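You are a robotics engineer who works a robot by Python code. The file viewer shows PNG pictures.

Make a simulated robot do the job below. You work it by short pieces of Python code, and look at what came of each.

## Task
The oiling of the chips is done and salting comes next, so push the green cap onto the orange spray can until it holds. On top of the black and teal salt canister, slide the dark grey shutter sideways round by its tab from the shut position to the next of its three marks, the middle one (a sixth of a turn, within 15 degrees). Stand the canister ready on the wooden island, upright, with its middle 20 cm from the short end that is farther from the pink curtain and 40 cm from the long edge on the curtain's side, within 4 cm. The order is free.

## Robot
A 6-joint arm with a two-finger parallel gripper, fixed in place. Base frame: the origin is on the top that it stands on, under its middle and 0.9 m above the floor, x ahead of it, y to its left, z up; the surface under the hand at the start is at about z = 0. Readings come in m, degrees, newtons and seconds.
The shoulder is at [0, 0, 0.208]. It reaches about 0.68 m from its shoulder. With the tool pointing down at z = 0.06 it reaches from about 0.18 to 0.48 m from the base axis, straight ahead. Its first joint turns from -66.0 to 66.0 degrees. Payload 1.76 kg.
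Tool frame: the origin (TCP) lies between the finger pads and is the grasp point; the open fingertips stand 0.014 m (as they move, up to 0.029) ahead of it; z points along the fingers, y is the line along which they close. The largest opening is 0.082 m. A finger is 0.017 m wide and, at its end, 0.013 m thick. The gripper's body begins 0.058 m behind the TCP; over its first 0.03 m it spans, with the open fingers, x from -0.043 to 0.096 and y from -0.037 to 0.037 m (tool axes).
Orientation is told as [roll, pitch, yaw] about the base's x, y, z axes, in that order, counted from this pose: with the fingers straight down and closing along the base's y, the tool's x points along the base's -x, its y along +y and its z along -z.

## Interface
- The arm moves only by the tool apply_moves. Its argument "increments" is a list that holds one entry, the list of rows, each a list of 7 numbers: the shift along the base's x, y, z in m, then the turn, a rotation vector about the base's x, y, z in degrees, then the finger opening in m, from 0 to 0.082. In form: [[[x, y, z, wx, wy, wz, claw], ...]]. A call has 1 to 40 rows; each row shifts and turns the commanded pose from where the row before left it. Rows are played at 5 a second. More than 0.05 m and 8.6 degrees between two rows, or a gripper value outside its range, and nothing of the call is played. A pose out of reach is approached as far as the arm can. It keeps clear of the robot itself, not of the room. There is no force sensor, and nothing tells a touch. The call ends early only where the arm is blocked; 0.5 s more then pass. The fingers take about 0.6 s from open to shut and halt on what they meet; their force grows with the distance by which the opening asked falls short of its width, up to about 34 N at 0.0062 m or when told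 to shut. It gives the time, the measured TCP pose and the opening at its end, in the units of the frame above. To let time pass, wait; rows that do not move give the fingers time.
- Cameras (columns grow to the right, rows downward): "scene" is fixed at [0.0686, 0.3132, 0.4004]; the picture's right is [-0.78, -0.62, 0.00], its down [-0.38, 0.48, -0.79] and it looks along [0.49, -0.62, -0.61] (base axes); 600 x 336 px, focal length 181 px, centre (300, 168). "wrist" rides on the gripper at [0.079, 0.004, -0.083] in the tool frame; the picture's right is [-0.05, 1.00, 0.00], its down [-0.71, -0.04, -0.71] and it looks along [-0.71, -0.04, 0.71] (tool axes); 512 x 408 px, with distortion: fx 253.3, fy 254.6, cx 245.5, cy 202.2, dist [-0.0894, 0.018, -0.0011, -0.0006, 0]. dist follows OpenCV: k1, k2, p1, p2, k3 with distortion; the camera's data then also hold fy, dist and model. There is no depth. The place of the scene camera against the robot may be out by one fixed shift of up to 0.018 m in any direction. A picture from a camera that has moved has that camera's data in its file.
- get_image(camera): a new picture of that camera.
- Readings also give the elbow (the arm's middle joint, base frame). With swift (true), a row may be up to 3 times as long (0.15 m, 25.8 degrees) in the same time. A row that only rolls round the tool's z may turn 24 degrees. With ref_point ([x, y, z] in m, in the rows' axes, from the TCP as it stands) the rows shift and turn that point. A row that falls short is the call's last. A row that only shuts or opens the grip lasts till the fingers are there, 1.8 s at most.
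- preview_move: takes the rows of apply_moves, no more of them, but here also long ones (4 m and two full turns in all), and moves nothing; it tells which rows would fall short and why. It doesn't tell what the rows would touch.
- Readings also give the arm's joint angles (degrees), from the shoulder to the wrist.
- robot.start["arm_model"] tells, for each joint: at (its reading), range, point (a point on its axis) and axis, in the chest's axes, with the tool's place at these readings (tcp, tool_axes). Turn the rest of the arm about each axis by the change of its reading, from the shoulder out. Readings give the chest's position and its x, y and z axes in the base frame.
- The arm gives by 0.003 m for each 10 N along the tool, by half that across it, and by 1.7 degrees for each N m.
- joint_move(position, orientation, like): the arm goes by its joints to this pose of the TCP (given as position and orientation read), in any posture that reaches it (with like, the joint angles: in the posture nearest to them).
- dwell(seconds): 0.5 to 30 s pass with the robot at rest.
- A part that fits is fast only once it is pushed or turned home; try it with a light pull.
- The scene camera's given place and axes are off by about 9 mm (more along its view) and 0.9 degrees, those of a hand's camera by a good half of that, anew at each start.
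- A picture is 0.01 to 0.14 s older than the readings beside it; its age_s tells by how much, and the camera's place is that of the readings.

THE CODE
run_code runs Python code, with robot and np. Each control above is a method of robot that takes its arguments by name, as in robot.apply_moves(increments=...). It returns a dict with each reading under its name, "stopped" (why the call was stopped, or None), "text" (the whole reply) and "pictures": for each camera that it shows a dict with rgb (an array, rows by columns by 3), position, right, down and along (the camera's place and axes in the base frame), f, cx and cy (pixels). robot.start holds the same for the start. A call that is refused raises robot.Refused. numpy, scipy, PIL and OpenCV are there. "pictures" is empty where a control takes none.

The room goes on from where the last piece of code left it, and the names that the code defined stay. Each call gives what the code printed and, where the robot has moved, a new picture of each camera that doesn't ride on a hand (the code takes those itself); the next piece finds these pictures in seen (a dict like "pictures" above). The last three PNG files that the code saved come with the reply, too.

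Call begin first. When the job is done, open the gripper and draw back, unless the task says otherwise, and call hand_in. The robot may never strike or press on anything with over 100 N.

Request:
begin()

```text
The code runs in /workdir/runs/start0.
t: 0.0
position: [0.2636, -0.0891, 0.2811]
orientation: [0.0, -0.1, 0.1]
width: 0.0816
joint angles: [18.8, 1.4, 0.0, 85.6, -0.4, 93.0, -18.4]
elbow: [0.0287, -0.0101, 0.4385]
chest position: [-0.0, -0.0012, 0.2084]
chest axes: [[1.0, 0.0, 0.0], [0.0, 1.0, 0.0], [0.0, 0.0, 1.0]]
at 0 s; pictures: scene
```

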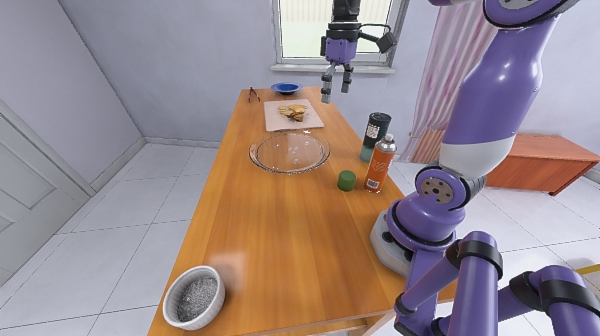

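```python
import json, os
from PIL import Image
def show(d, ind=0):
    for k,v in d.items():
        if k=='pictures':
            for c,p in v.items():
                print(c, {kk:(vv if kk!='rgb' else vv.shape) for kk,vv in p.items()})
        else: print(k, v)
show(robot.start)
r=robot.get_image(camera='wrist')
show(r)
Image.fromarray(r['pictures']['wrist']['rgb']).resize((1024,816),Image.LANCZOS).save('w.png')
r2=robot.get_image(camera='scene')
Image.fromarray(r2['pictures']['scene']['rgb']).resize((1800,1008),Image.LANCZOS).save('s.png')
```

```text
stopped None
text t: 0.0
position: [0.2636, -0.0891, 0.2811]
orientation: [0.0, -0.1, 0.1]
width: 0.0816
joint angles: [18.8, 1.4, 0.0, 85.6, -0.4, 93.0, -18.4]
elbow: [0.0287, -0.0101, 0.4385]
chest position: [-0.0, -0.0012, 0.2084]
chest axes: [[1.0, 0.0, 0.0], [0.0, 1.0, 0.0], [0.0, 0.0, 1.0]]
t 0.0
position [0.2636, -0.0891, 0.2811]
orientation [0.0, -0.1, 0.1]
width 0.0816
joint angles [18.8, 1.4, 0.0, 85.6, -0.4, 93.0, -18.4]
elbow [0.0287, -0.0101, 0.4385]
chest position [-0.0, -0.0012, 0.2084]
chest axes [[1.0, 0.0, 0.0], [0.0, 1.0, 0.0], [0.0, 0.0, 1.0]]
scene {'position': array([0.0686, 0.3132, 0.4004]), 'right': array([-0.7848, -0.6197,  0.    ]), 'down': array([-0.381 ,  0.4825, -0.7887]), 'along': array([ 0.4888, -0.619 , -0.6147]), 'f': 181.4, 'cx': 300.0, 'cy': 168.0, 'age_s': 0.019, 'rgb': (336, 600, 3)}
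wrist {'position': array([ 0.1842, -0.0848,  0.3634]), 'right': array([ 5.360e-02,  9.986e-01, -8.000e-04]), 'down': array([ 0.7061, -0.0373,  0.7072]), 'along': array([ 0.7061, -0.0385, -0.7071]), 'f': 253.3, 'cx': 245.5, 'cy': 202.2, 'fy': 254.6, 'dist': array([-0.0894,  0.018 , -0.0011, -0.0006,  0.    ]), 'model': 'radial', 'age_s': 0.049, 'rgb': (408, 512, 3)}
arm_model {'at': [18.85, 1.36, 0.0, 85.59, -0.42, 93.05, -18.43], 'range': [[-64.0, 64.0], [-84.0, 118.0], [0.0, 0.0], [2.0, 147.0], [-84.0, 84.0], [-115.0, 115.0], [-172.0, 172.0]], 'point': [[0.0, 0.0, -0.108], [0.0, 0.0, 0.0], [0.0016, -0.0005, 0.0691], [0.0286, -0.0098, 0.2298], [0.2145, -0.0732, 0.265], [0.2634, -0.0895, 0.2678], [0.2634, -0.0895, 0.2068]], 'axis': [[0.0, 0.0, -1.0], [0.3231, 0.9464, 0.0], [0.0, 0.0, 0.0], [0.3231, 0.9464, 0.0], [0.0503, -0.0172, -0.9986], [0.3161, 0.9487, -0.0004], [-0.0001, -0.0004, -1.0]], 'slides': [False, False, False, False, False, False, False], 'tcp': [0.2634, -0.0896, 0.0734], 'tool_axes': [[-1.0, -0.0001, 0.0001], [-0.0001, 1.0, -0.0004], [-0.0001, -0.0004, -1.0]]}
stopped None
text taken
taken 
wrist {'position': array([ 0.1842, -0.0848,  0.3634]), 'right': array([ 5.360e-02,  9.986e-01, -8.000e-04]), 'down': array([ 0.7061, -0.0373,  0.7072]), 'along': array([ 0.7061, -0.0385, -0.7071]), 'f': 253.3, 'cx': 245.5, 'cy': 202.2, 'fy': 254.6, 'dist': array([-0.0894,  0.018 , -0.0011, -0.0006,  0.    ]), 'model': 'radial', 'age_s': 0.049, 'rgb': (408, 512, 3)}
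at 0 s; pictures: w.png, s.png
```

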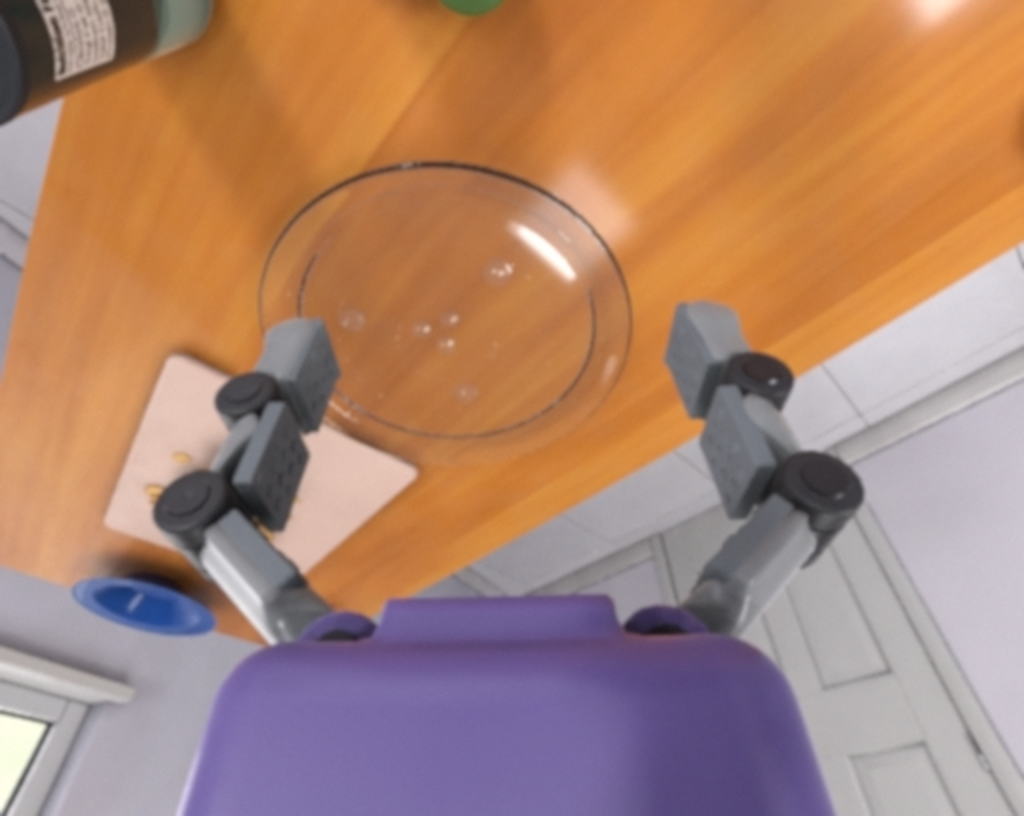

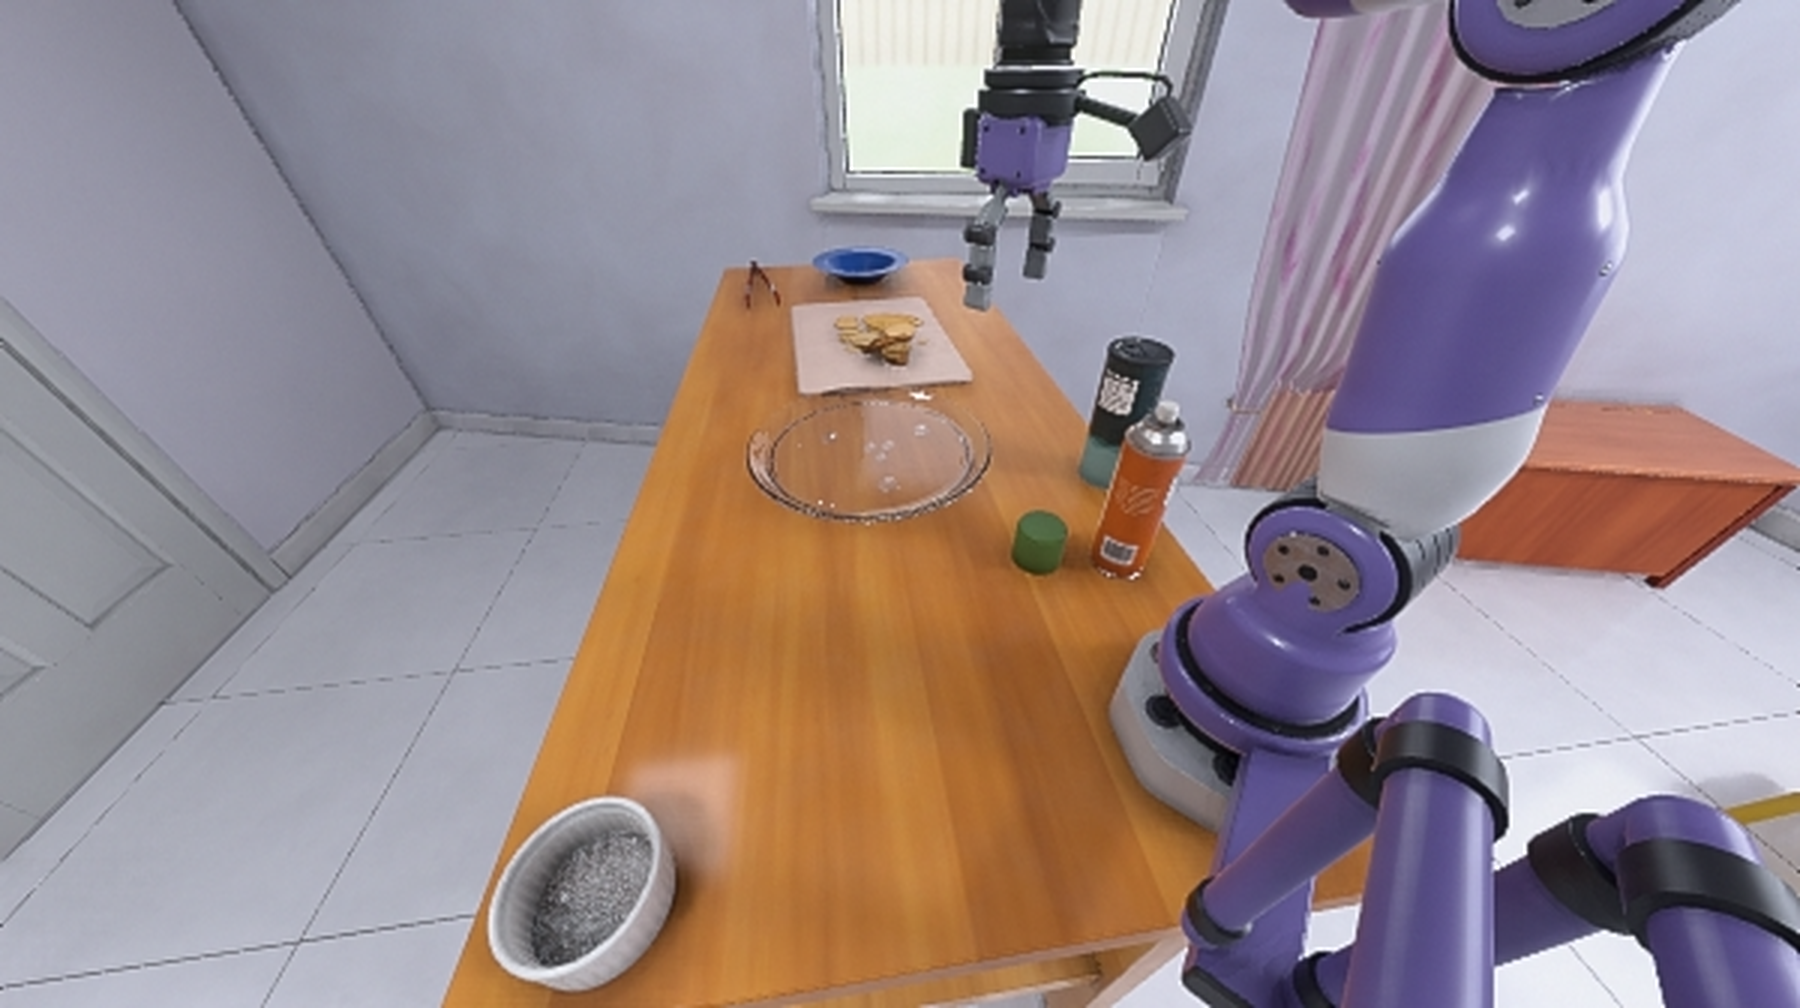

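```python
import cv2
from scipy.spatial.transform import Rotation as Rot
np.set_printoptions(precision=4, suppress=True)
def ray(p,u,v):
    if 'dist' in p:
        K=np.array([[p['f'],0,p['cx']],[0,p.get('fy',p['f']),p['cy']],[0,0,1]])
        x,y=cv2.undistortPointsIter(np.array([[[u,v]]],float),K,np.array(p['dist']),None,None,(3,50,1e-9))[0,0]
    else:
        x=(u-p['cx'])/p['f']; y=(v-p['cy'])/p['f']
    d=np.array(p['along'])+x*np.array(p['right'])+y*np.array(p['down'])
    return np.array(p['position']), d/np.linalg.norm(d)
def hit(p,u,v,z=0):
    o,d=ray(p,u,v); return o+d*(z-o[2])/d[2]
def proj(p,X):
    X=np.atleast_2d(X)-np.array(p['position'])
    z=X@np.array(p['along']); x=X@np.array(p['right'])/z; y=X@np.array(p['down'])/z
    if 'dist' in p:
        k1,k2,p1,p2,k3=p['dist']; r2=x*x+y*y; s=1+k1*r2+k2*r2*r2+k3*r2**3
        x,y=x*s+2*p1*x*y+p2*(r2+2*x*x), y*s+p1*(r2+2*y*y)+2*p2*x*y
    return np.stack([p['f']*x+p['cx'],p.get('fy',p['f'])*y+p['cy']],1)
def tri(obs):
    A=np.zeros((3,3));b=np.zeros(3)
    for p,u,v in obs:
        o,d=ray(p,u,v);M=np.eye(3)-np.outer(d,d);A+=M;b+=M@o
    X=np.linalg.solve(A,b)
    return X,[proj(p,X)[0]-[u,v] for p,u,v in obs]
S0=r2['pictures']['scene']; W0=r['pictures']['wrist']
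def s3(u,v): return ((u+.5)/3-.5,(v+.5)/3-.5)
for n,(u,v) in dict(farL=(725,268),farR=(958,259),left1=(445,1000),left2=(620,540),near1=(740,1003),near2=(1180,925),near3=(1360,895),right1=(1210,583),right2=(1070,405),cap=(1037,558),can=(1118,562),canis=(1103,470),plate=(868,455),ramekin=(600,900)).items():
    print(n,hit(S0,*s3(u,v)))
im=Image.fromarray(S0['rgb']).crop((320,95,420,205)).resize((1000,1100),Image.BICUBIC);im.save('s.png')
```

```text
farL [ 1.4099 -0.615   0.    ]
farR [ 0.9663 -1.0857  0.    ]
left1 [0.309  0.4151 0.    ]
left2 [0.5918 0.1519 0.    ]
near1 [0.1801 0.315  0.    ]
near2 [0.0007 0.1285 0.    ]
near3 [-0.0828  0.0431  0.    ]
right1 [ 0.0623 -0.1829 -0.    ]
right2 [ 0.3372 -0.454   0.    ]
cap [ 0.2166 -0.1077  0.    ]
can [ 0.1467 -0.1551  0.    ]
canis [ 0.2262 -0.3116  0.    ]
plate [ 0.4905 -0.1489  0.    ]
ramekin [0.2866 0.3381 0.    ]
at 0 s; pictures: s.png
```

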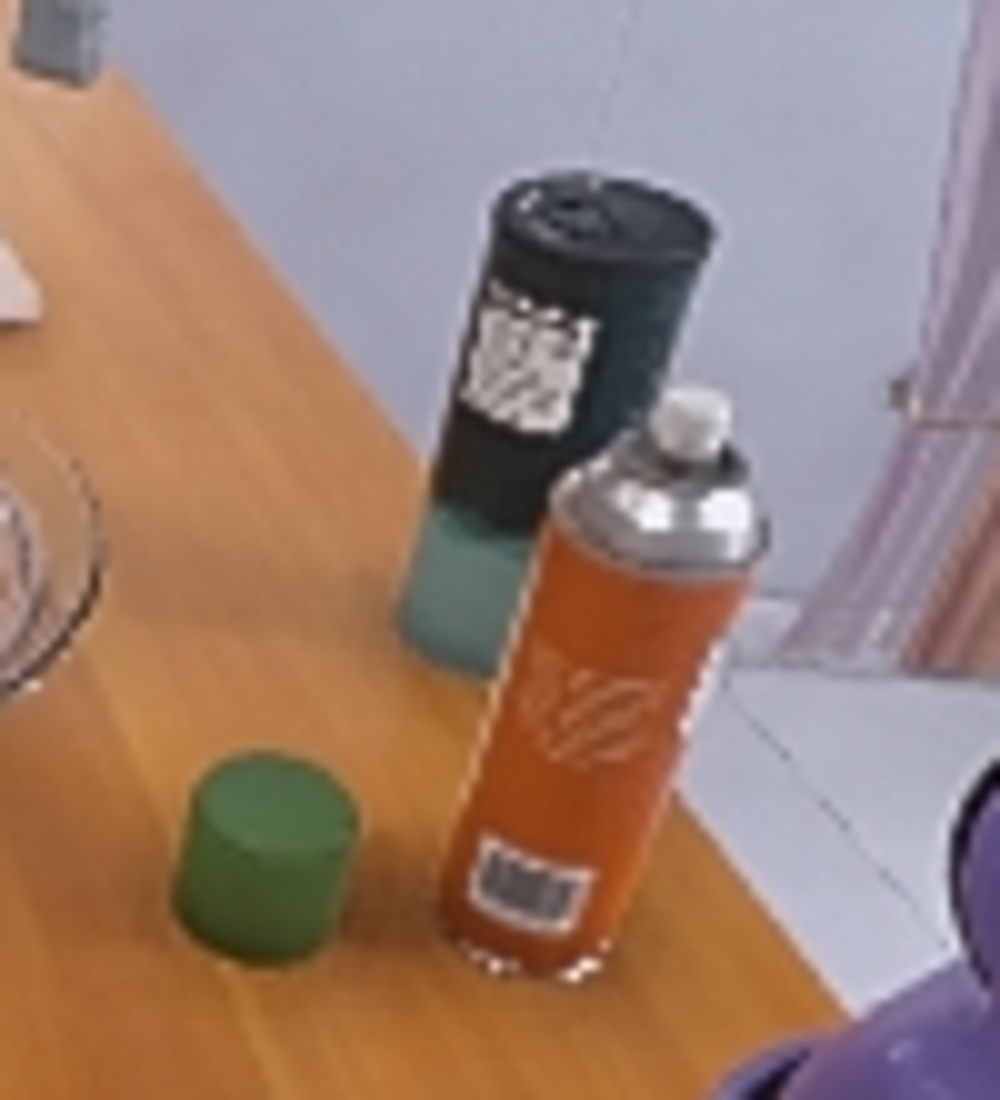

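```python
print('curtain foot',hit(S0,*s3(1210,480),z=-0.9),hit(S0,*s3(1310,490),z=-0.9))
R0=Rot.from_matrix(np.diag([-1.,1,-1]))
def RR(rpy): return Rot.from_euler('xyz',rpy,degrees=True)*R0
def rpy(R): return (R*R0.inv()).as_euler('xyz',degrees=True)
st={'p':np.array(robot.start['position']),'R':RR(robot.start['orientation']),'w':0.082}
last=dict(robot.start)
def rows_to(p,R,w,step=0.03,astep=6,p0=None,Rs=None):
    p0=st['p'] if p0 is None else p0; Rs=st['R'] if Rs is None else Rs
    dp=np.array(p)-p0; dr=(R*Rs.inv()).as_rotvec(degrees=True)
    n=int(max(1,np.ceil(np.linalg.norm(dp)/step),np.ceil(np.linalg.norm(dr)/astep)))
    return [list(map(float,[*(dp/n),*(dr/n),w])) for _ in range(n)]
def rep(r):
    global last; last=r
    print('t',r['t'],'pos',r['position'],'ori',r['orientation'],'w',r['width'],'j',r['joint angles'],'stopped',r['stopped'])
def go(p=None,R=None,w=None,step=0.03,astep=6,quiet=False):
    p=st['p'] if p is None else np.array(p,float); R=st['R'] if R is None else R; w=st['w'] if w is None else w
    rows=rows_to(p,R,w,step,astep)
    for i in range(0,len(rows),40):
        r=robot.apply_moves(increments=[rows[i:i+40]])
        if r['stopped']: break
    st.update(p=p.copy(),R=R,w=w)
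    if r['stopped']:
        print(r['text']); st.update(p=np.array(r['position']),R=RR(r['orientation']))
    if quiet:
        global last; last=r
    else: rep(r)
    return r
def prev(p,R,w=None):
    rows=rows_to(p,R,st['w'] if w is None else w)
    if len(rows)>40: rows=rows_to(p,R,st['w'],0.1,20)
    print(robot.preview_move(increments=[rows])['text'])
P={}
def snap(name,cam='wrist',scale=2,save=True):
    p=robot.get_image(camera=cam)['pictures'][cam]; P[name]=p
    p['tcp']=np.array(last['position']); p['ori']=np.array(last['orientation'])
    if save:
        im=Image.fromarray(p['rgb']); im.resize((im.width*scale,im.height*scale),Image.BICUBIC).save(name+'.png')
    return p
def crop(p,box,scale,fn,gamma=1.0):
    a=(255*(p['rgb']/255.)**gamma).astype(np.uint8)
    im=Image.fromarray(a).crop(box); im=im.resize((im.width*scale,im.height*scale),Image.BICUBIC); im.save(fn); return im
prev([0.17,-0.2,0.32],RR([0,0,-50]))
```

```text
curtain foot [ 0.205  -1.9191 -0.9   ] [-0.1299 -2.0949 -0.9   ]
every row is in reach
at 0 s; pictures: scene
```

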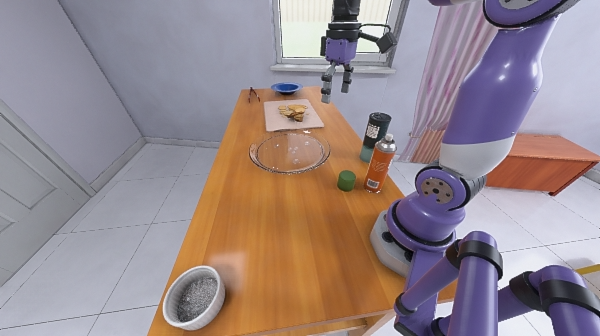

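```python
go([0.24,-0.11,0.32],RR([0,0,-20]))
go([0.17,-0.2,0.32],RR([0,0,-50]))
snap('w1')
```

```text
t 1.3 pos [0.2385, -0.1105, 0.3198] ori [0.0, -0.2, -20.4] w 0.0816 j [24.8, -0.1, 0.0, 78.1, 0.1, 102.0, -4.6] stopped None
t 2.8 pos [0.1703, -0.2001, 0.3201] ori [0.1, 0.2, -50.1] w 0.0816 j [49.4, 0.0, 0.0, 78.1, 0.3, 102.1, 0.2] stopped None
at 3 s; pictures: scene, w1.png
```

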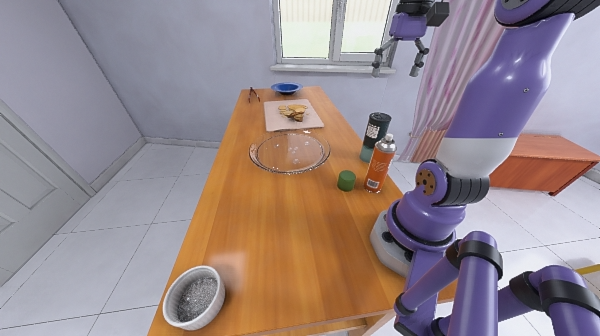

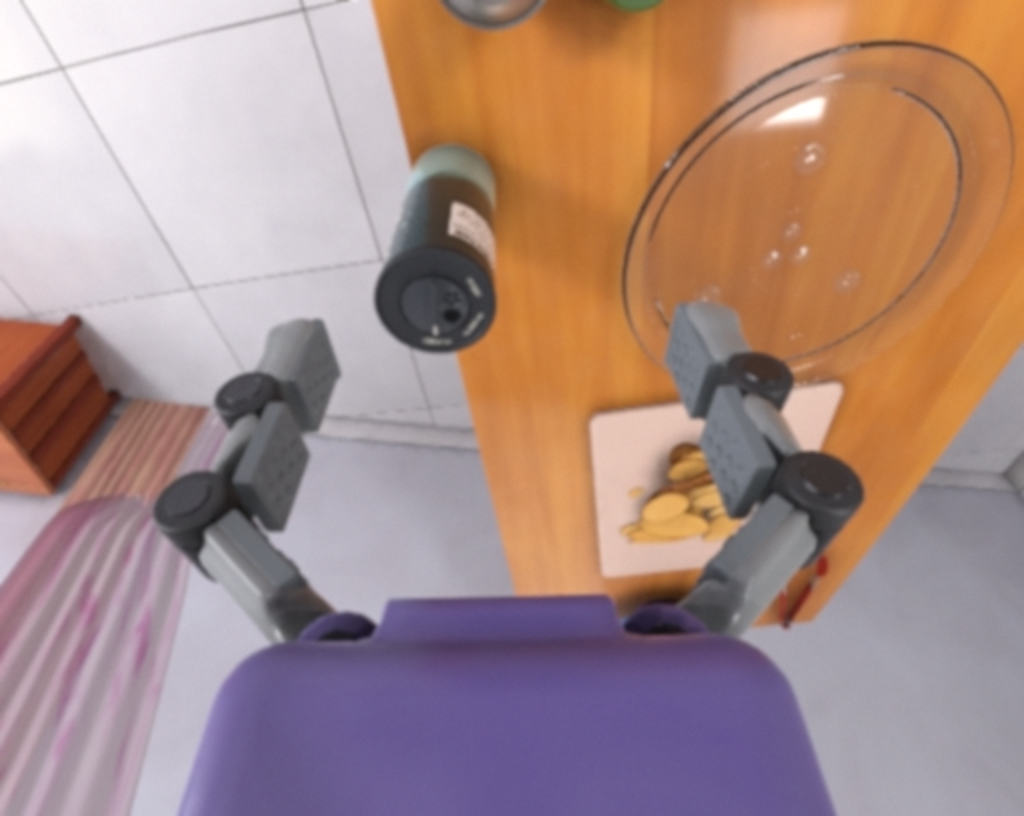

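```python
crop(P['w1'],(178,110,258,190),12,'c.png',0.6)
X,e=tri([(P['w1'],217.5,149),(S0,320+60.0-.5,95+21.7-.5)]);print(X,e)
```

```text
[ 0.1998 -0.268   0.1789] [array([10.2375,  5.4351]), array([3.8032, 1.3428])]
at 3 s; pictures: c.png
```

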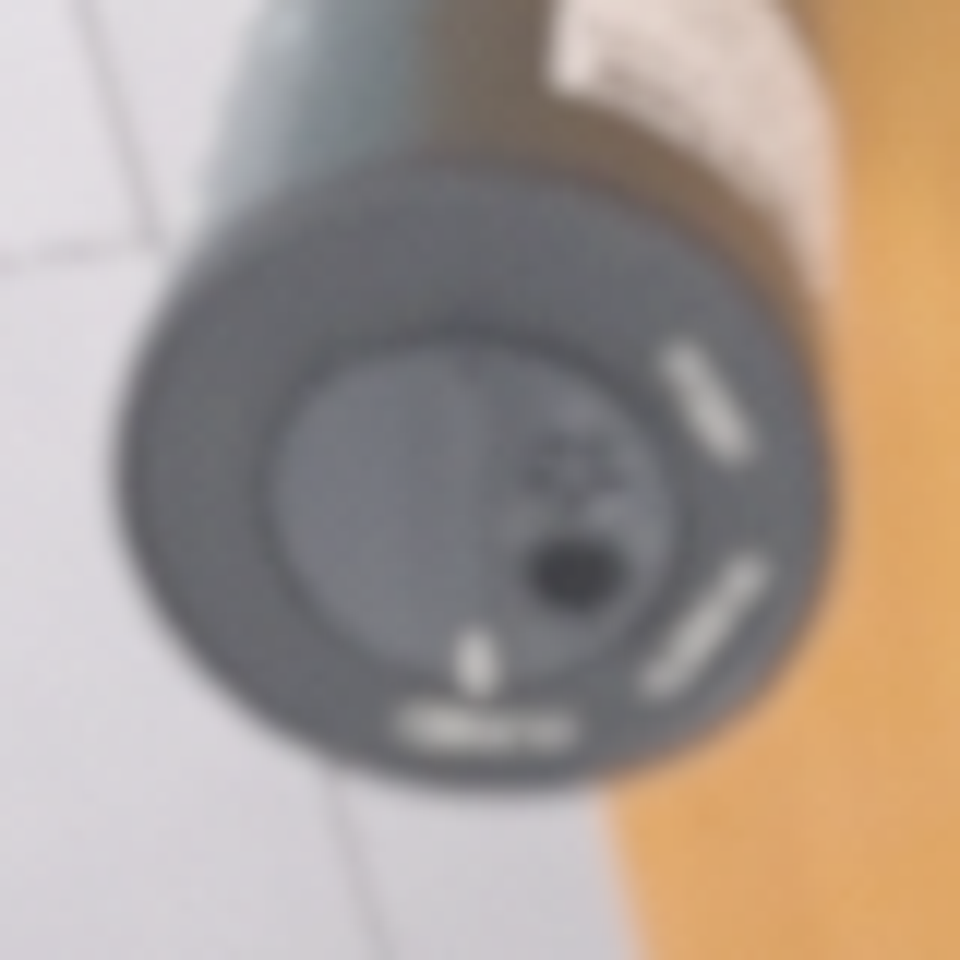

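```python
go([0.185,-0.245,0.255],RR([0,0,-53]))
snap('w2')
crop(P['w2'],(180,80,320,220),7,'c.png',0.6)
```

```text
t 3.9 pos [0.1843, -0.2466, 0.2544] ori [0.0, 0.3, -53.2] w 0.0816 j [53.1, 8.5, 0.0, 83.2, -0.6, 88.5, 0.7] stopped None
at 4 s; pictures: scene, w2.png, c.png
```

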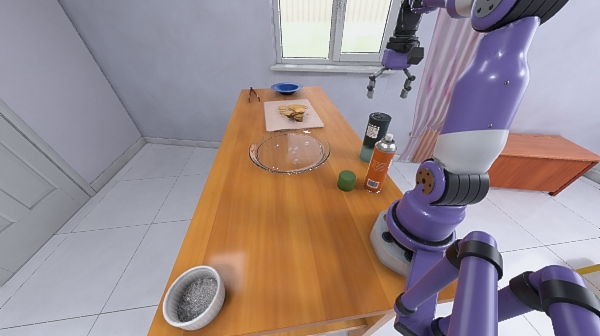

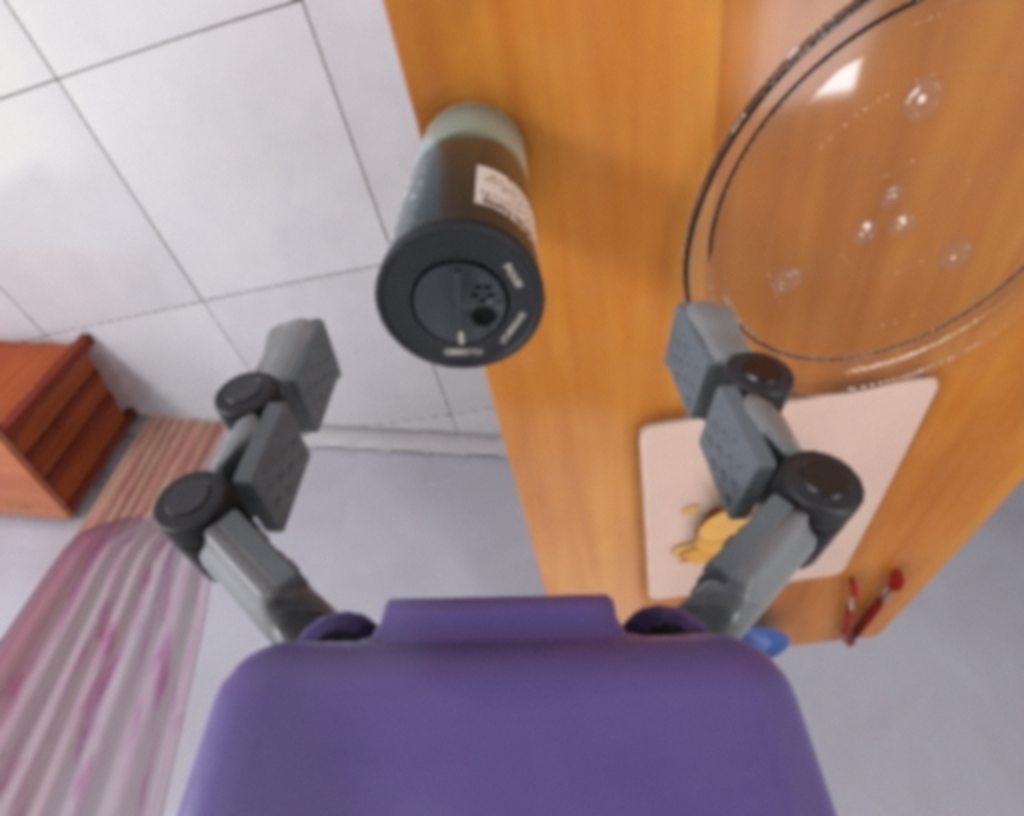

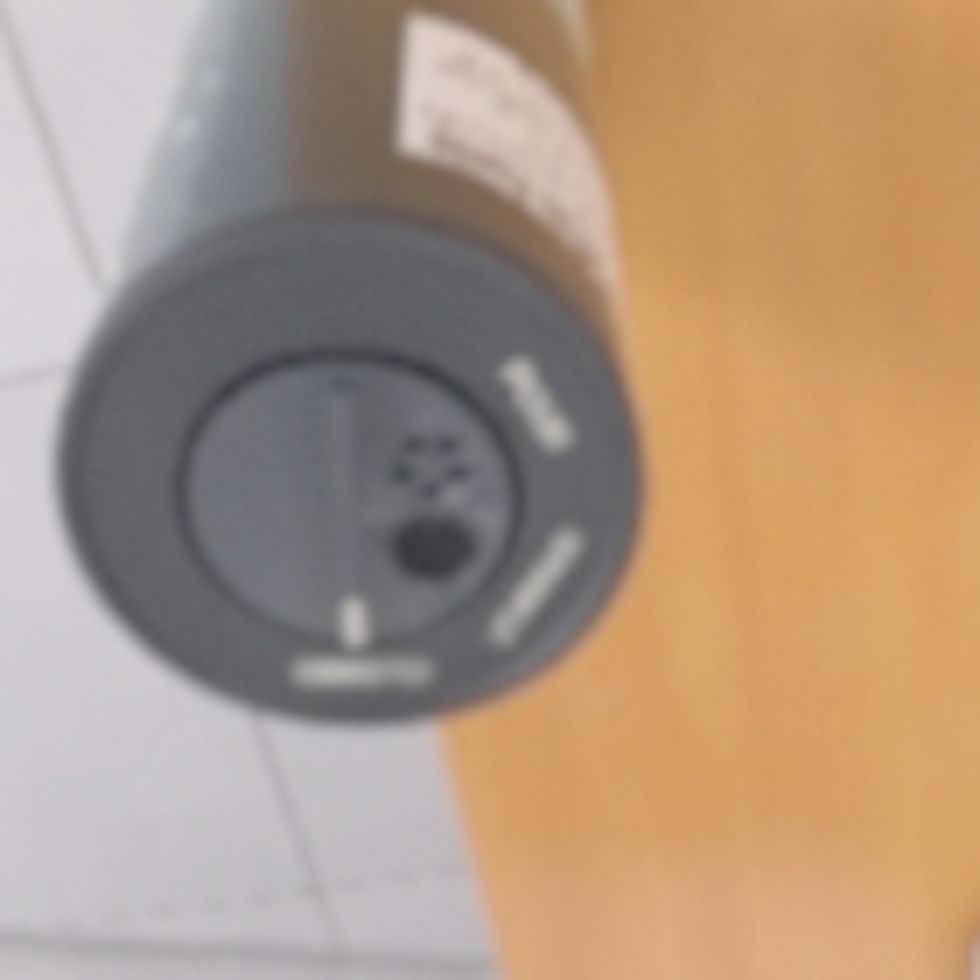

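```python
C=np.array([0.208,-0.278,0.178])
def look(name,yaw,back=0.04,z=0.25,C=C):
    d=np.array([np.cos(np.radians(yaw)),np.sin(np.radians(yaw)),0])
    p=C-back*d; p[2]=z
    go(p,RR([0,0,yaw])); robot.dwell(seconds=0.5); return snap(name,save=False)
look('w3',7); look('w4',45,back=0.05,z=0.235); look('w5',-113); look('w6',-150,back=0.03,z=0.235)
def sheet(names,fn,box=None,scale=1,cols=2,gamma=1.0):
    ims=[]
    for n in names:
        a=(255*(P[n]['rgb']/255.)**gamma).astype(np.uint8); im=Image.fromarray(a)
        if box: im=im.crop(box)
        ims.append(im.resize((int(im.width*scale),int(im.height*scale)),Image.BICUBIC))
    w,h=ims[0].size; rws=(len(ims)+cols-1)//cols
    S=Image.new('RGB',(w*cols,h*rws))
    for i,im in enumerate(ims): S.paste(im,((i%cols)*w,(i//cols)*h))
    S.save(fn)
sheet(['w3','w4','w5','w6'],'a.png',scale=1.5)
sheet(['w3','w4','w5','w6'],'b.png',box=(180,90,320,230),scale=5,gamma=0.6)
```

```text
t 6.6 pos [0.1693, -0.2823, 0.2499] ori [0.0, -0.1, 7.0] w 0.0816 j [60.2, 13.9, 0.0, 77.5, -5.6, 88.6, -61.6] stopped None
t 8.9 pos [0.173, -0.3134, 0.2348] ori [-0.1, -0.4, 45.0] w 0.0816 j [62.8, 21.6, 0.0, 70.5, -10.5, 87.8, -97.4] stopped None
t 15.1 pos [0.2237, -0.2411, 0.2525] ori [0.0, -0.3, -113.0] w 0.0816 j [42.7, 15.0, 0.0, 75.6, 27.9, 89.3, 42.5] stopped None
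t 17.3 pos [0.2344, -0.261, 0.2368] ori [-0.2, -0.2, -149.7] w 0.0816 j [42.0, 24.1, 0.0, 66.3, 46.8, 89.9, 61.0] stopped None
at 18 s; pictures: scene, a.png, b.png
```

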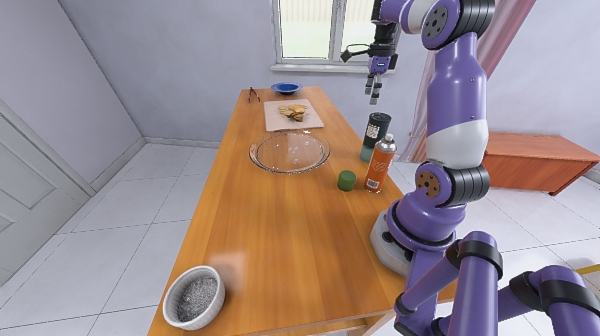

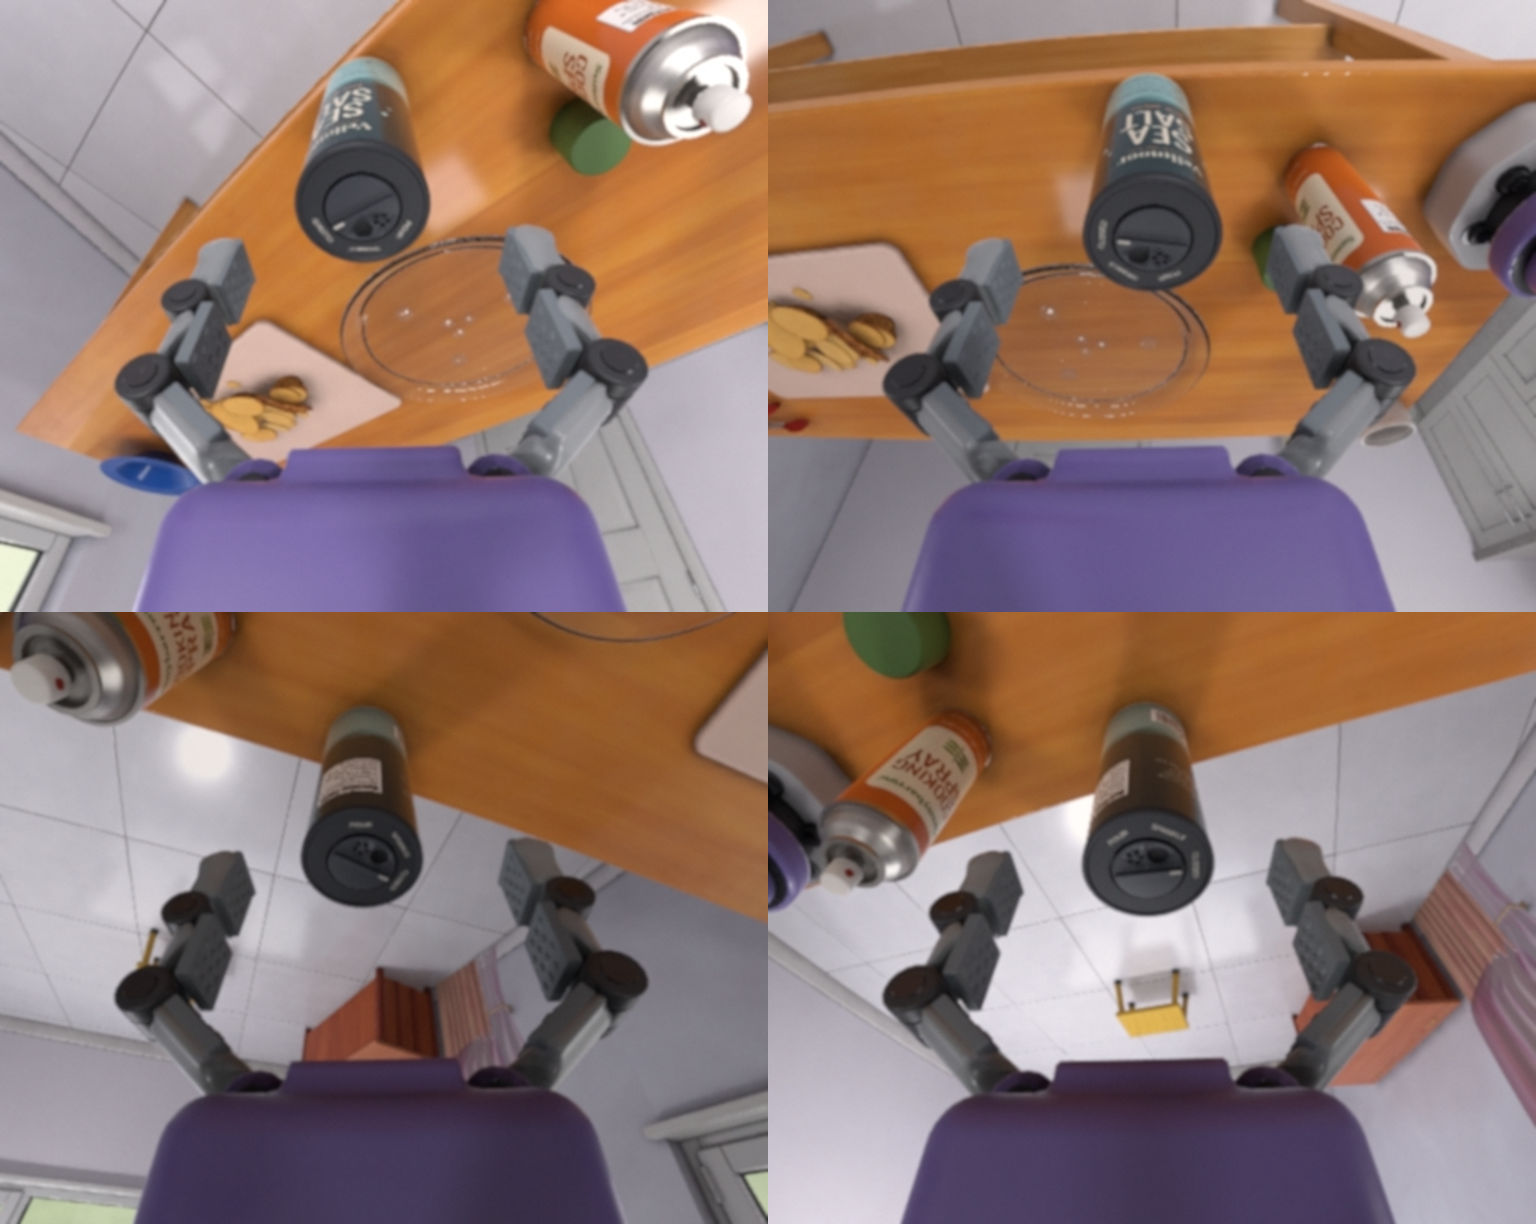

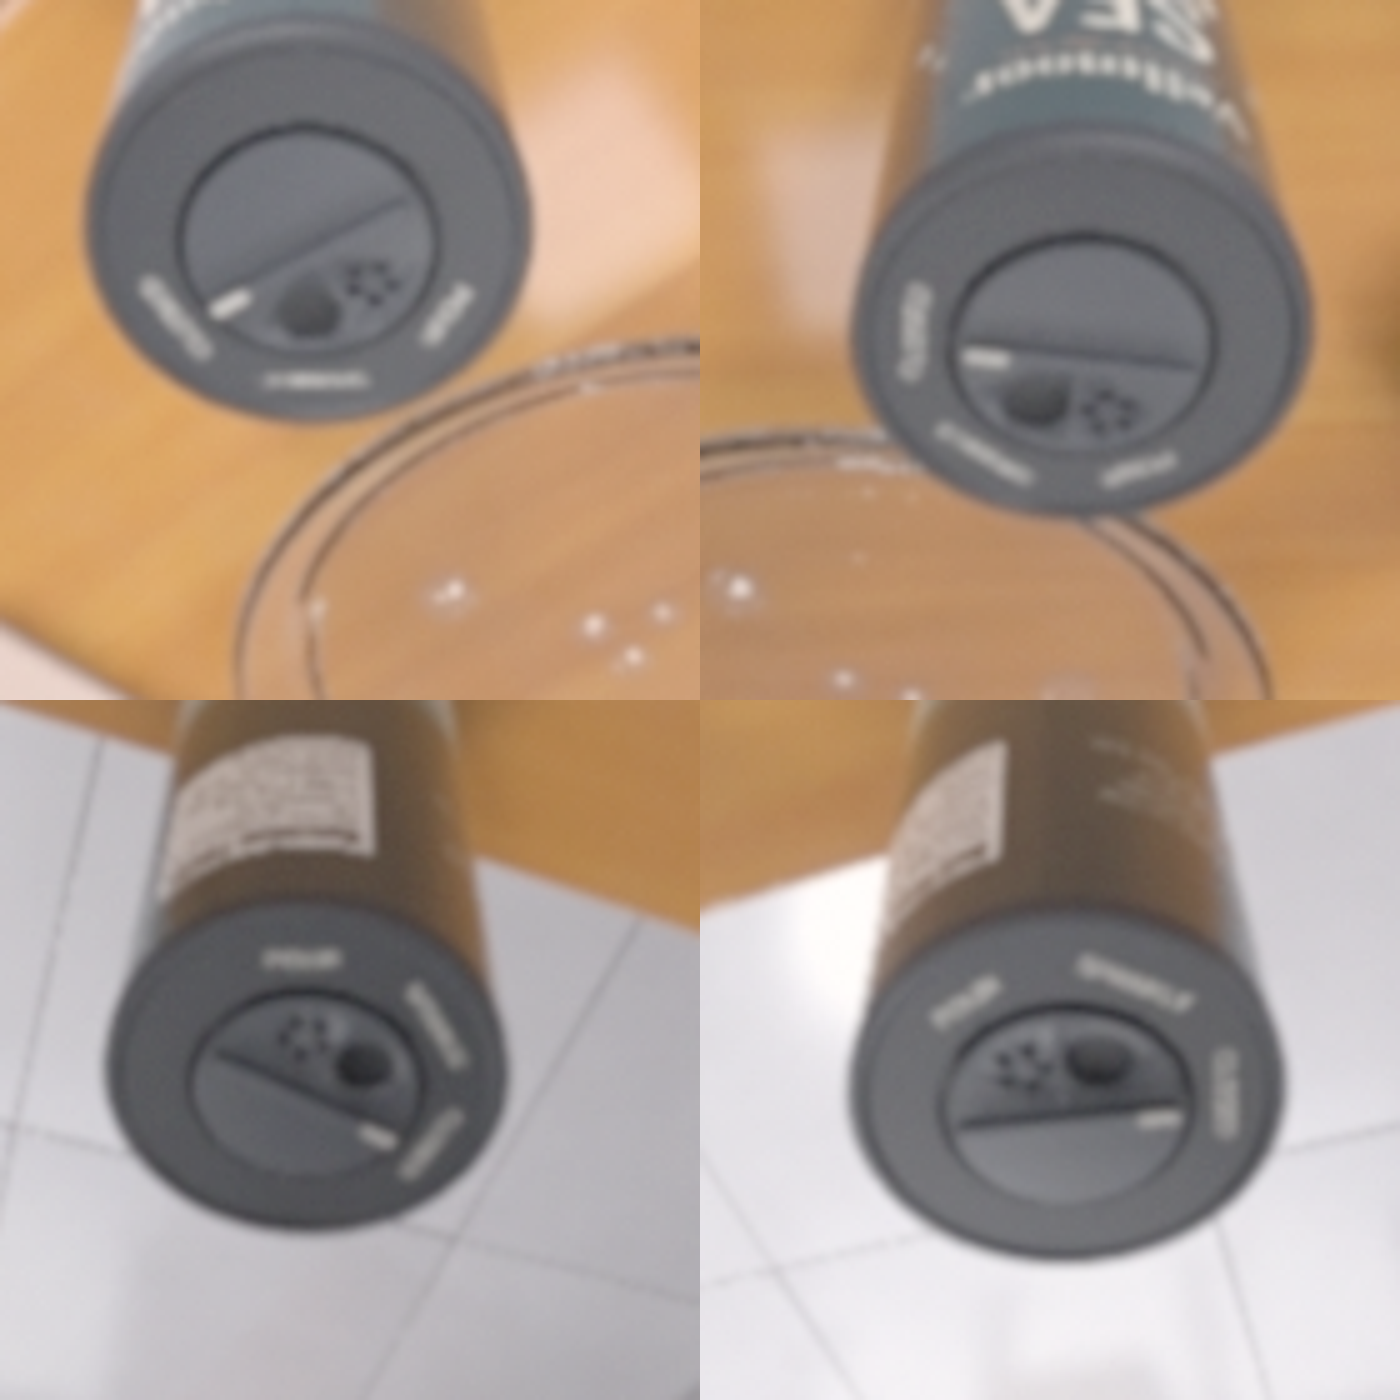

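```python
def cc(u,v,x0,y0,s): return (x0+(u+.5)/s-.5, y0+(v+.5)/s-.5)
OBS={}
def add(name,view,uv): OBS.setdefault(name,{})[view]=np.array(uv,float)
for n,uv in dict(ptr=(477,662),closed=(486,728),sprk=(704,628),pour=(707,405),hole=(574,573),five=(574,468)).items(): add(n,'w1',cc(*uv,178,110,12))
for n,uv in dict(ptr=(354,622),closed=(362,672),sprk=(535,587),pour=(537,405),hole=(433,547),five=(431,464)).items(): add(n,'w2',cc(*uv,180,80,7))
for n,uv in dict(ptr=(231,304),closed=(176,318),sprk=(315,380),pour=(448,316),hole=(307,311),five=(371,282)).items(): add(n,'w3',cc(*uv,180,90,5))
for n,uv in dict(ptr=(986,357),closed=(913,332),sprk=(984,455),pour=(1139,469),hole=(1036,403),five=(1110,411)).items(): add(n,'w4',cc(uv[0]-700,uv[1],180,90,5))
for n,uv in dict(ptr=(378,1136),closed=(431,1144),sprk=(437,1026),pour=(302,959),hole=(364,1065),five=(304,1037)).items(): add(n,'w5',cc(uv[0],uv[1]-700,180,90,5))
for n,uv in dict(ptr=(1159,1119),closed=(1224,1093),sprk=(1136,984),pour=(967,1003),hole=(1098,1062),five=(1022,1066)).items(): add(n,'w6',cc(uv[0]-700,uv[1]-700,180,90,5))
for n,o in OBS.items():
    X,e=tri([(P[v],*uv) for v,uv in o.items()]); print(n,X,np.round(e,1).tolist())
for v in ['w1','w2','w3','w4','w5','w6']:
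    p=P[v]; R=RR(p['ori']); print(v,R.inv().apply(p['position']-p['tcp']),R.inv().apply(p['along']),R.inv().apply(p['right']))
```

```text
ptr [ 0.2029 -0.2974  0.1642] [[-1.0, 0.9], [-0.5, 0.8], [-2.5, 0.5], [-2.8, 1.3], [-2.1, -1.8], [-3.8, -1.8]]
closed [ 0.2094 -0.3064  0.1598] [[-0.9, 0.7], [-0.5, 0.6], [-2.3, 0.8], [-2.6, 1.5], [-2.1, -1.9], [-3.2, -1.6]]
sprk [ 0.22   -0.2833  0.1602] [[-0.8, 1.0], [-0.7, 0.8], [-2.5, 0.6], [-2.4, 1.0], [-2.3, -2.1], [-4.2, -1.6]]
pour [ 0.2055 -0.2627  0.1602] [[-0.9, 0.8], [-0.9, 0.8], [-2.7, 0.4], [-2.8, 1.0], [-2.6, -1.8], [-4.4, -1.5]]
hole [ 0.2059 -0.285   0.161 ] [[-0.8, 0.9], [-0.9, 0.8], [-2.0, 0.8], [-2.8, 0.7], [-2.4, -1.7], [-3.9, -1.7]]
five [ 0.1995 -0.2753  0.161 ] [[-0.8, 1.0], [-0.8, 0.8], [-2.2, 0.4], [-2.9, 0.8], [-2.5, -2.0], [-3.7, -1.1]]
w1 [ 0.0793  0.0052 -0.082 ] [-0.7056 -0.036   0.7077] [-0.0506  0.9987  0.0004]
w2 [ 0.0797  0.005  -0.0828] [-0.706  -0.0373  0.7072] [-0.0538  0.9986 -0.0009]
w3 [ 0.0797  0.0045 -0.0827] [-0.7074 -0.0391  0.7058] [-0.0558  0.9984 -0.0007]
w4 [ 0.0788  0.0052 -0.0825] [-0.7048 -0.0407  0.7081] [-0.0548  0.9986  0.0027]
w5 [ 0.0786  0.0036 -0.0826] [-0.7059 -0.0366  0.7074] [-0.0501  0.9988  0.0019]
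w6 [ 0.0779  0.0051 -0.0835] [-0.7054 -0.037   0.7078] [-0.0528  0.9986 -0.0004]
at 18 s; pictures: none, as the robot has not moved
```

```python
print(tri([(P['w3'],*cc(727,110,0,0,1.5)),(P['w4'],*cc(1415-768,322,0,0,1.5)),(P['w5'],*cc(36,68,0,0,1.5)),(P['w6'],*cc(70,265,0,0,1.5))]))
print(tri([(P['w3'],*cc(597,147,0,0,1.5)),(P['w6'],*cc(888-768,640-612,0,0,1.5))]))
go([0.22,-0.22,0.28],RR([0,0,-100]))
go([0.2,-0.2,0.28],RR([0,0,-45]))
prev([0.12,-0.12,0.26],RR([0,-20,-45]))
prev([0.15,-0.15,0.26],RR([0,25,-45]))
prev([0.13,-0.13,0.26],RR([0,0,-45]))
```

```text
(array([ 0.1247, -0.1401,  0.1745]), [array([-5.6994, -2.0435]), array([-3.0413,  0.3683]), array([-5.0393, -1.1482]), array([-2.8847,  1.7286])])
(array([ 0.1973, -0.0969,  0.035 ]), [array([-2.3972, -0.0863]), array([-3.0703, -0.2061])])
t 20.1 pos [0.2198, -0.2193, 0.2824] ori [0.0, -0.6, -100.1] w 0.0816 j [45.7, 9.5, 0.0, 75.6, -5.7, 94.6, 60.0] stopped None
t 22.4 pos [0.1992, -0.1984, 0.2811] ori [-0.2, -0.5, -44.7] w 0.0816 j [45.5, 1.8, 0.0, 84.9, -4.3, 92.9, 3.4] stopped None
every row is in reach
every row is in reach
every row is in reach
at 22 s; pictures: scene
```

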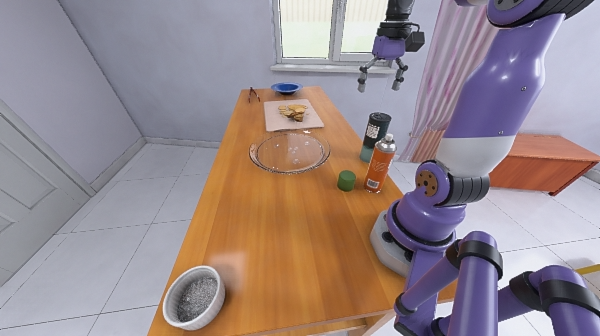

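```python
def view(name,p,e):
    go(p,RR(e),quiet=True); rep(robot.dwell(seconds=0.5)); return snap(name,save=False)
view('w7',[0.17,-0.17,0.25],[0,30,-45])
view('w8',[0.135,-0.135,0.24],[0,10,-45])
view('w9',[0.13,-0.14,0.24],[0,0,20])
view('w10',[0.15,-0.11,0.24],[0,0,-110])
sheet(['w7','w8','w9','w10'],'a.png',scale=1.5)
```

```text
t 24.2 pos [0.1685, -0.17, 0.2517] ori [-0.1, 29.9, -44.7] w 0.0816 j [44.9, 15.4, 0.0, 80.8, -0.5, 113.6, 0.2] stopped None
t 26.0 pos [0.1359, -0.1334, 0.2418] ori [0.0, 9.7, -44.8] w 0.0816 j [45.2, -13.2, 0.0, 109.8, -1.1, 93.2, 0.6] stopped None
t 28.0 pos [0.1334, -0.1341, 0.2459] ori [1.3, 8.4, -34.2] w 0.0816 j [49.5, -13.7, 0.0, 109.5, -19.7, 92.8, 4.5] stopped None
t 29.3 pos [0.1339, -0.1335, 0.2466] ori [0.4, 8.2, -40.9] w 0.0816 j [46.5, -14.5, 0.0, 110.0, -7.3, 92.7, 1.8] stopped None
at 29 s; pictures: scene, a.png
```

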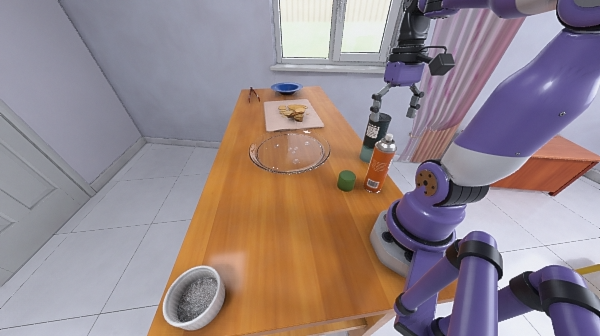

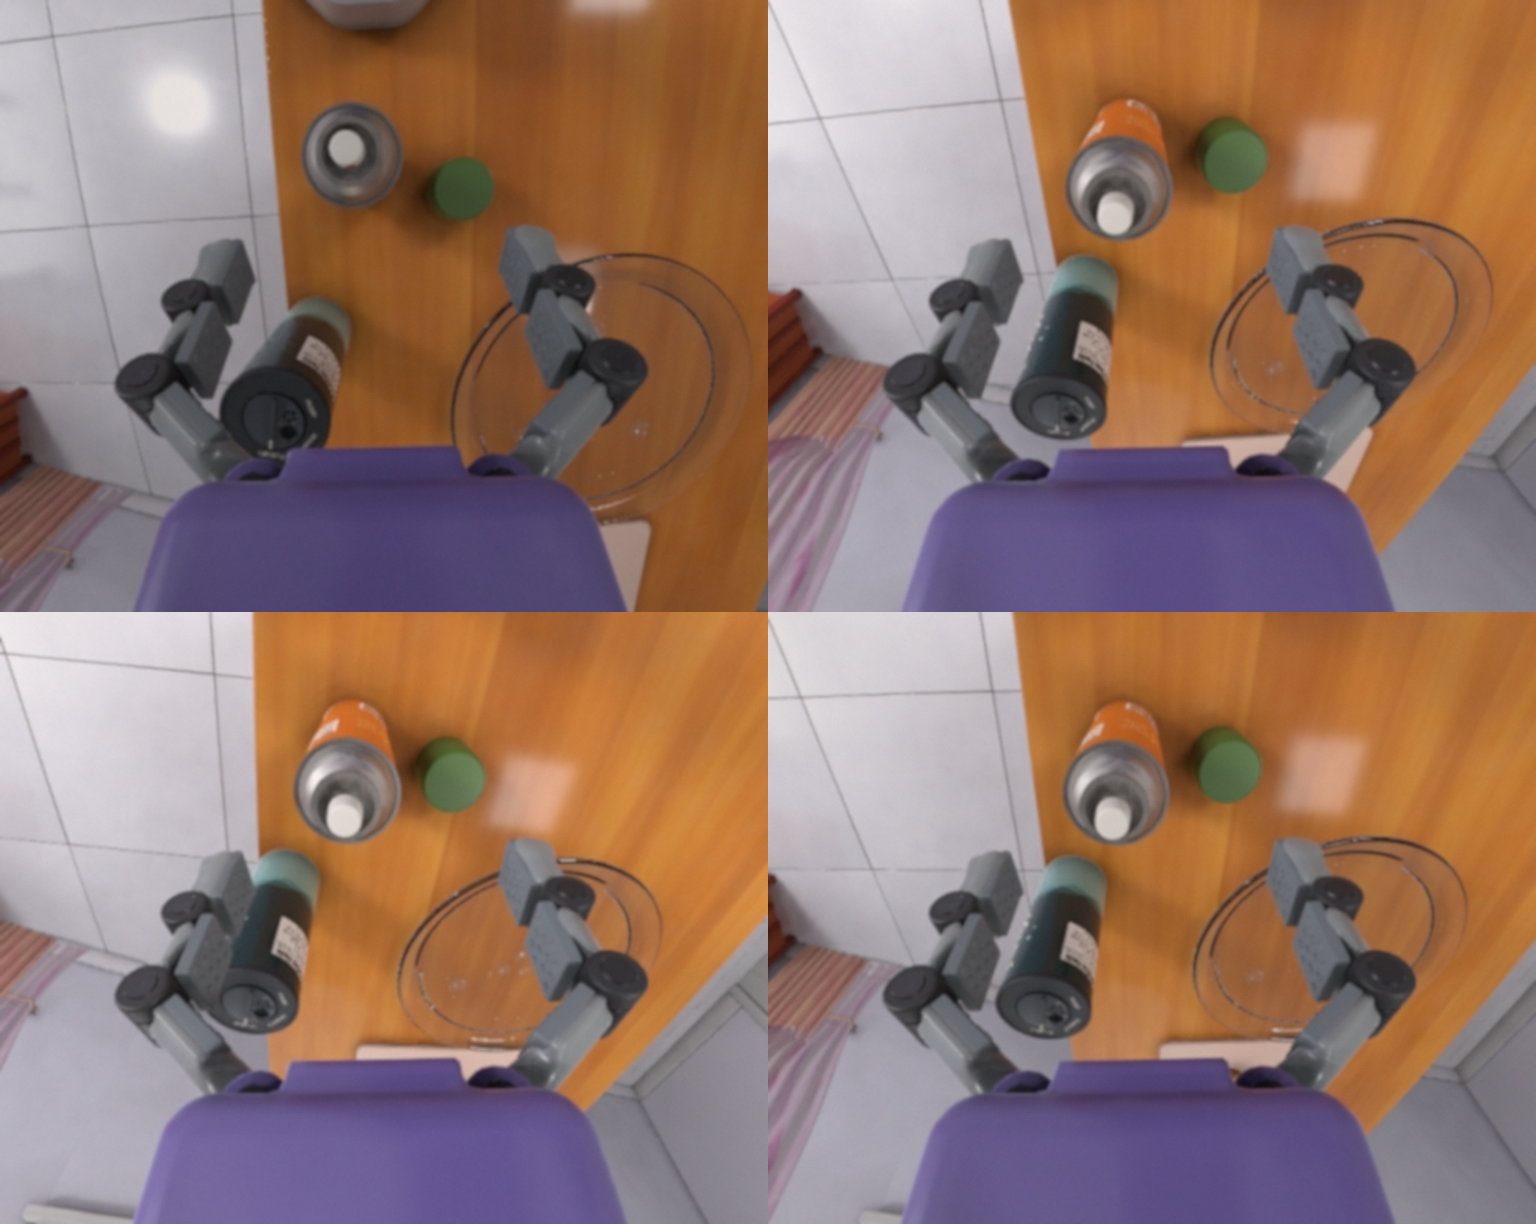

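```python
print(last['text'])
st.update(p=np.array(last['position']),R=RR(last['orientation']))
prev([0.13,-0.14,0.24],RR([0,0,20]))
prev([0.15,-0.11,0.24],RR([0,0,-110]))
prev([0.125,-0.14,0.2],RR([0,0,-48]))
prev([0.125,-0.14,0.17],RR([0,0,-48]))
prev([0.2,-0.2,0.25],RR([0,0,-45]))
```

```text
t: 29.3
position: [0.1339, -0.1335, 0.2466]
orientation: [0.4, 8.2, -40.9]
width: 0.0816
joint angles: [46.5, -14.5, 0.0, 110.0, -7.3, 92.7, 1.8]
elbow: [-0.0232, 0.0231, 0.4334]
chest position: [-0.0, -0.0012, 0.2084]
chest axes: [[1.0, 0.0, 0.0], [0.0, 1.0, 0.0], [0.0, 0.0, 1.0]]
would fall short: row 4 (row 4: the arm can't take that pose from this posture; short by 0.002 m and 3.0 degrees; another posture of the arm reaches the last pose)
would fall short: row 2, 4, 6, 8 (row 2: the arm can't take that pose from this posture; short by 0.002 m and 3.0 degrees; another posture of the arm reaches the last pose)
every row is in reach
every row is in reach
every row is in reach
at 29 s; pictures: scene
```

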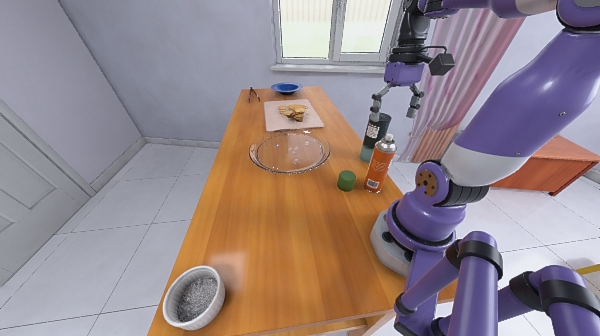

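```python
def go(p=None,R=None,w=None,step=0.03,astep=6,quiet=False,check=True):
    global last
    p=st['p'] if p is None else np.array(p,float); R=st['R'] if R is None else R; w=st['w'] if w is None else w
    rows=rows_to(p,R,w,step,astep)
    bad=False
    for i in range(0,len(rows),40):
        if check:
            t=robot.preview_move(increments=[rows[i:i+40]])['text']
            if 'every row is in reach' not in t: raise RuntimeError('preview: '+t)
        r=robot.apply_moves(increments=[rows[i:i+40]])
        extra=[l for l in r['text'].split('\n') if l.split(':')[0] not in ('t','position','orientation','width','joint angles','elbow','chest position','chest axes')]
        if r['stopped'] or extra: bad=True; break
    st.update(p=p.copy(),R=R,w=w); last=r
    if not quiet: rep(r)
    if bad:
        print('!!',r['stopped'],extra)
        if r['stopped'] or any('short' in l for l in extra):
            st.update(p=np.array(r['position']),R=RR(r['orientation'])); raise RuntimeError('stopped/short')
    return r
def jm(p,e,like=None):
    kw={} if like is None else dict(like=like)
    r=robot.joint_move(position=list(map(float,p)),orientation=list(map(float,e)),**kw); rep(r)
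    st.update(p=np.array(p,float),R=RR(e)); return r
go([0.17,-0.15,0.30],RR([0,5,-41]))
jm([0.19,-0.16,0.31],[0,0,-40],like=[40,0,0,80,0,100,0])
rep(robot.dwell(seconds=0.5))
```

```text
t 30.4 pos [0.1699, -0.1507, 0.2989] ori [0.3, 5.2, -41.1] w 0.0816 j [41.3, -6.2, 0.0, 89.8, 0.9, 101.7, -1.2] stopped None
!! None ["joints allow a turn about the tool's z of: [170.0, -170.0]"]
t 31.2 pos [0.19, -0.1595, 0.3095] ori [0.1, 0.1, -40.0] w 0.0816 j [40.0, -4.5, 0.0, 85.1, -0.1, 99.6, 0.1] stopped None
t 31.7 pos [0.1899, -0.1594, 0.3093] ori [0.1, 0.1, -40.0] w 0.0816 j [40.0, -4.5, 0.0, 85.2, 0.1, 99.5, -0.2] stopped None
at 32 s; pictures: scene
```

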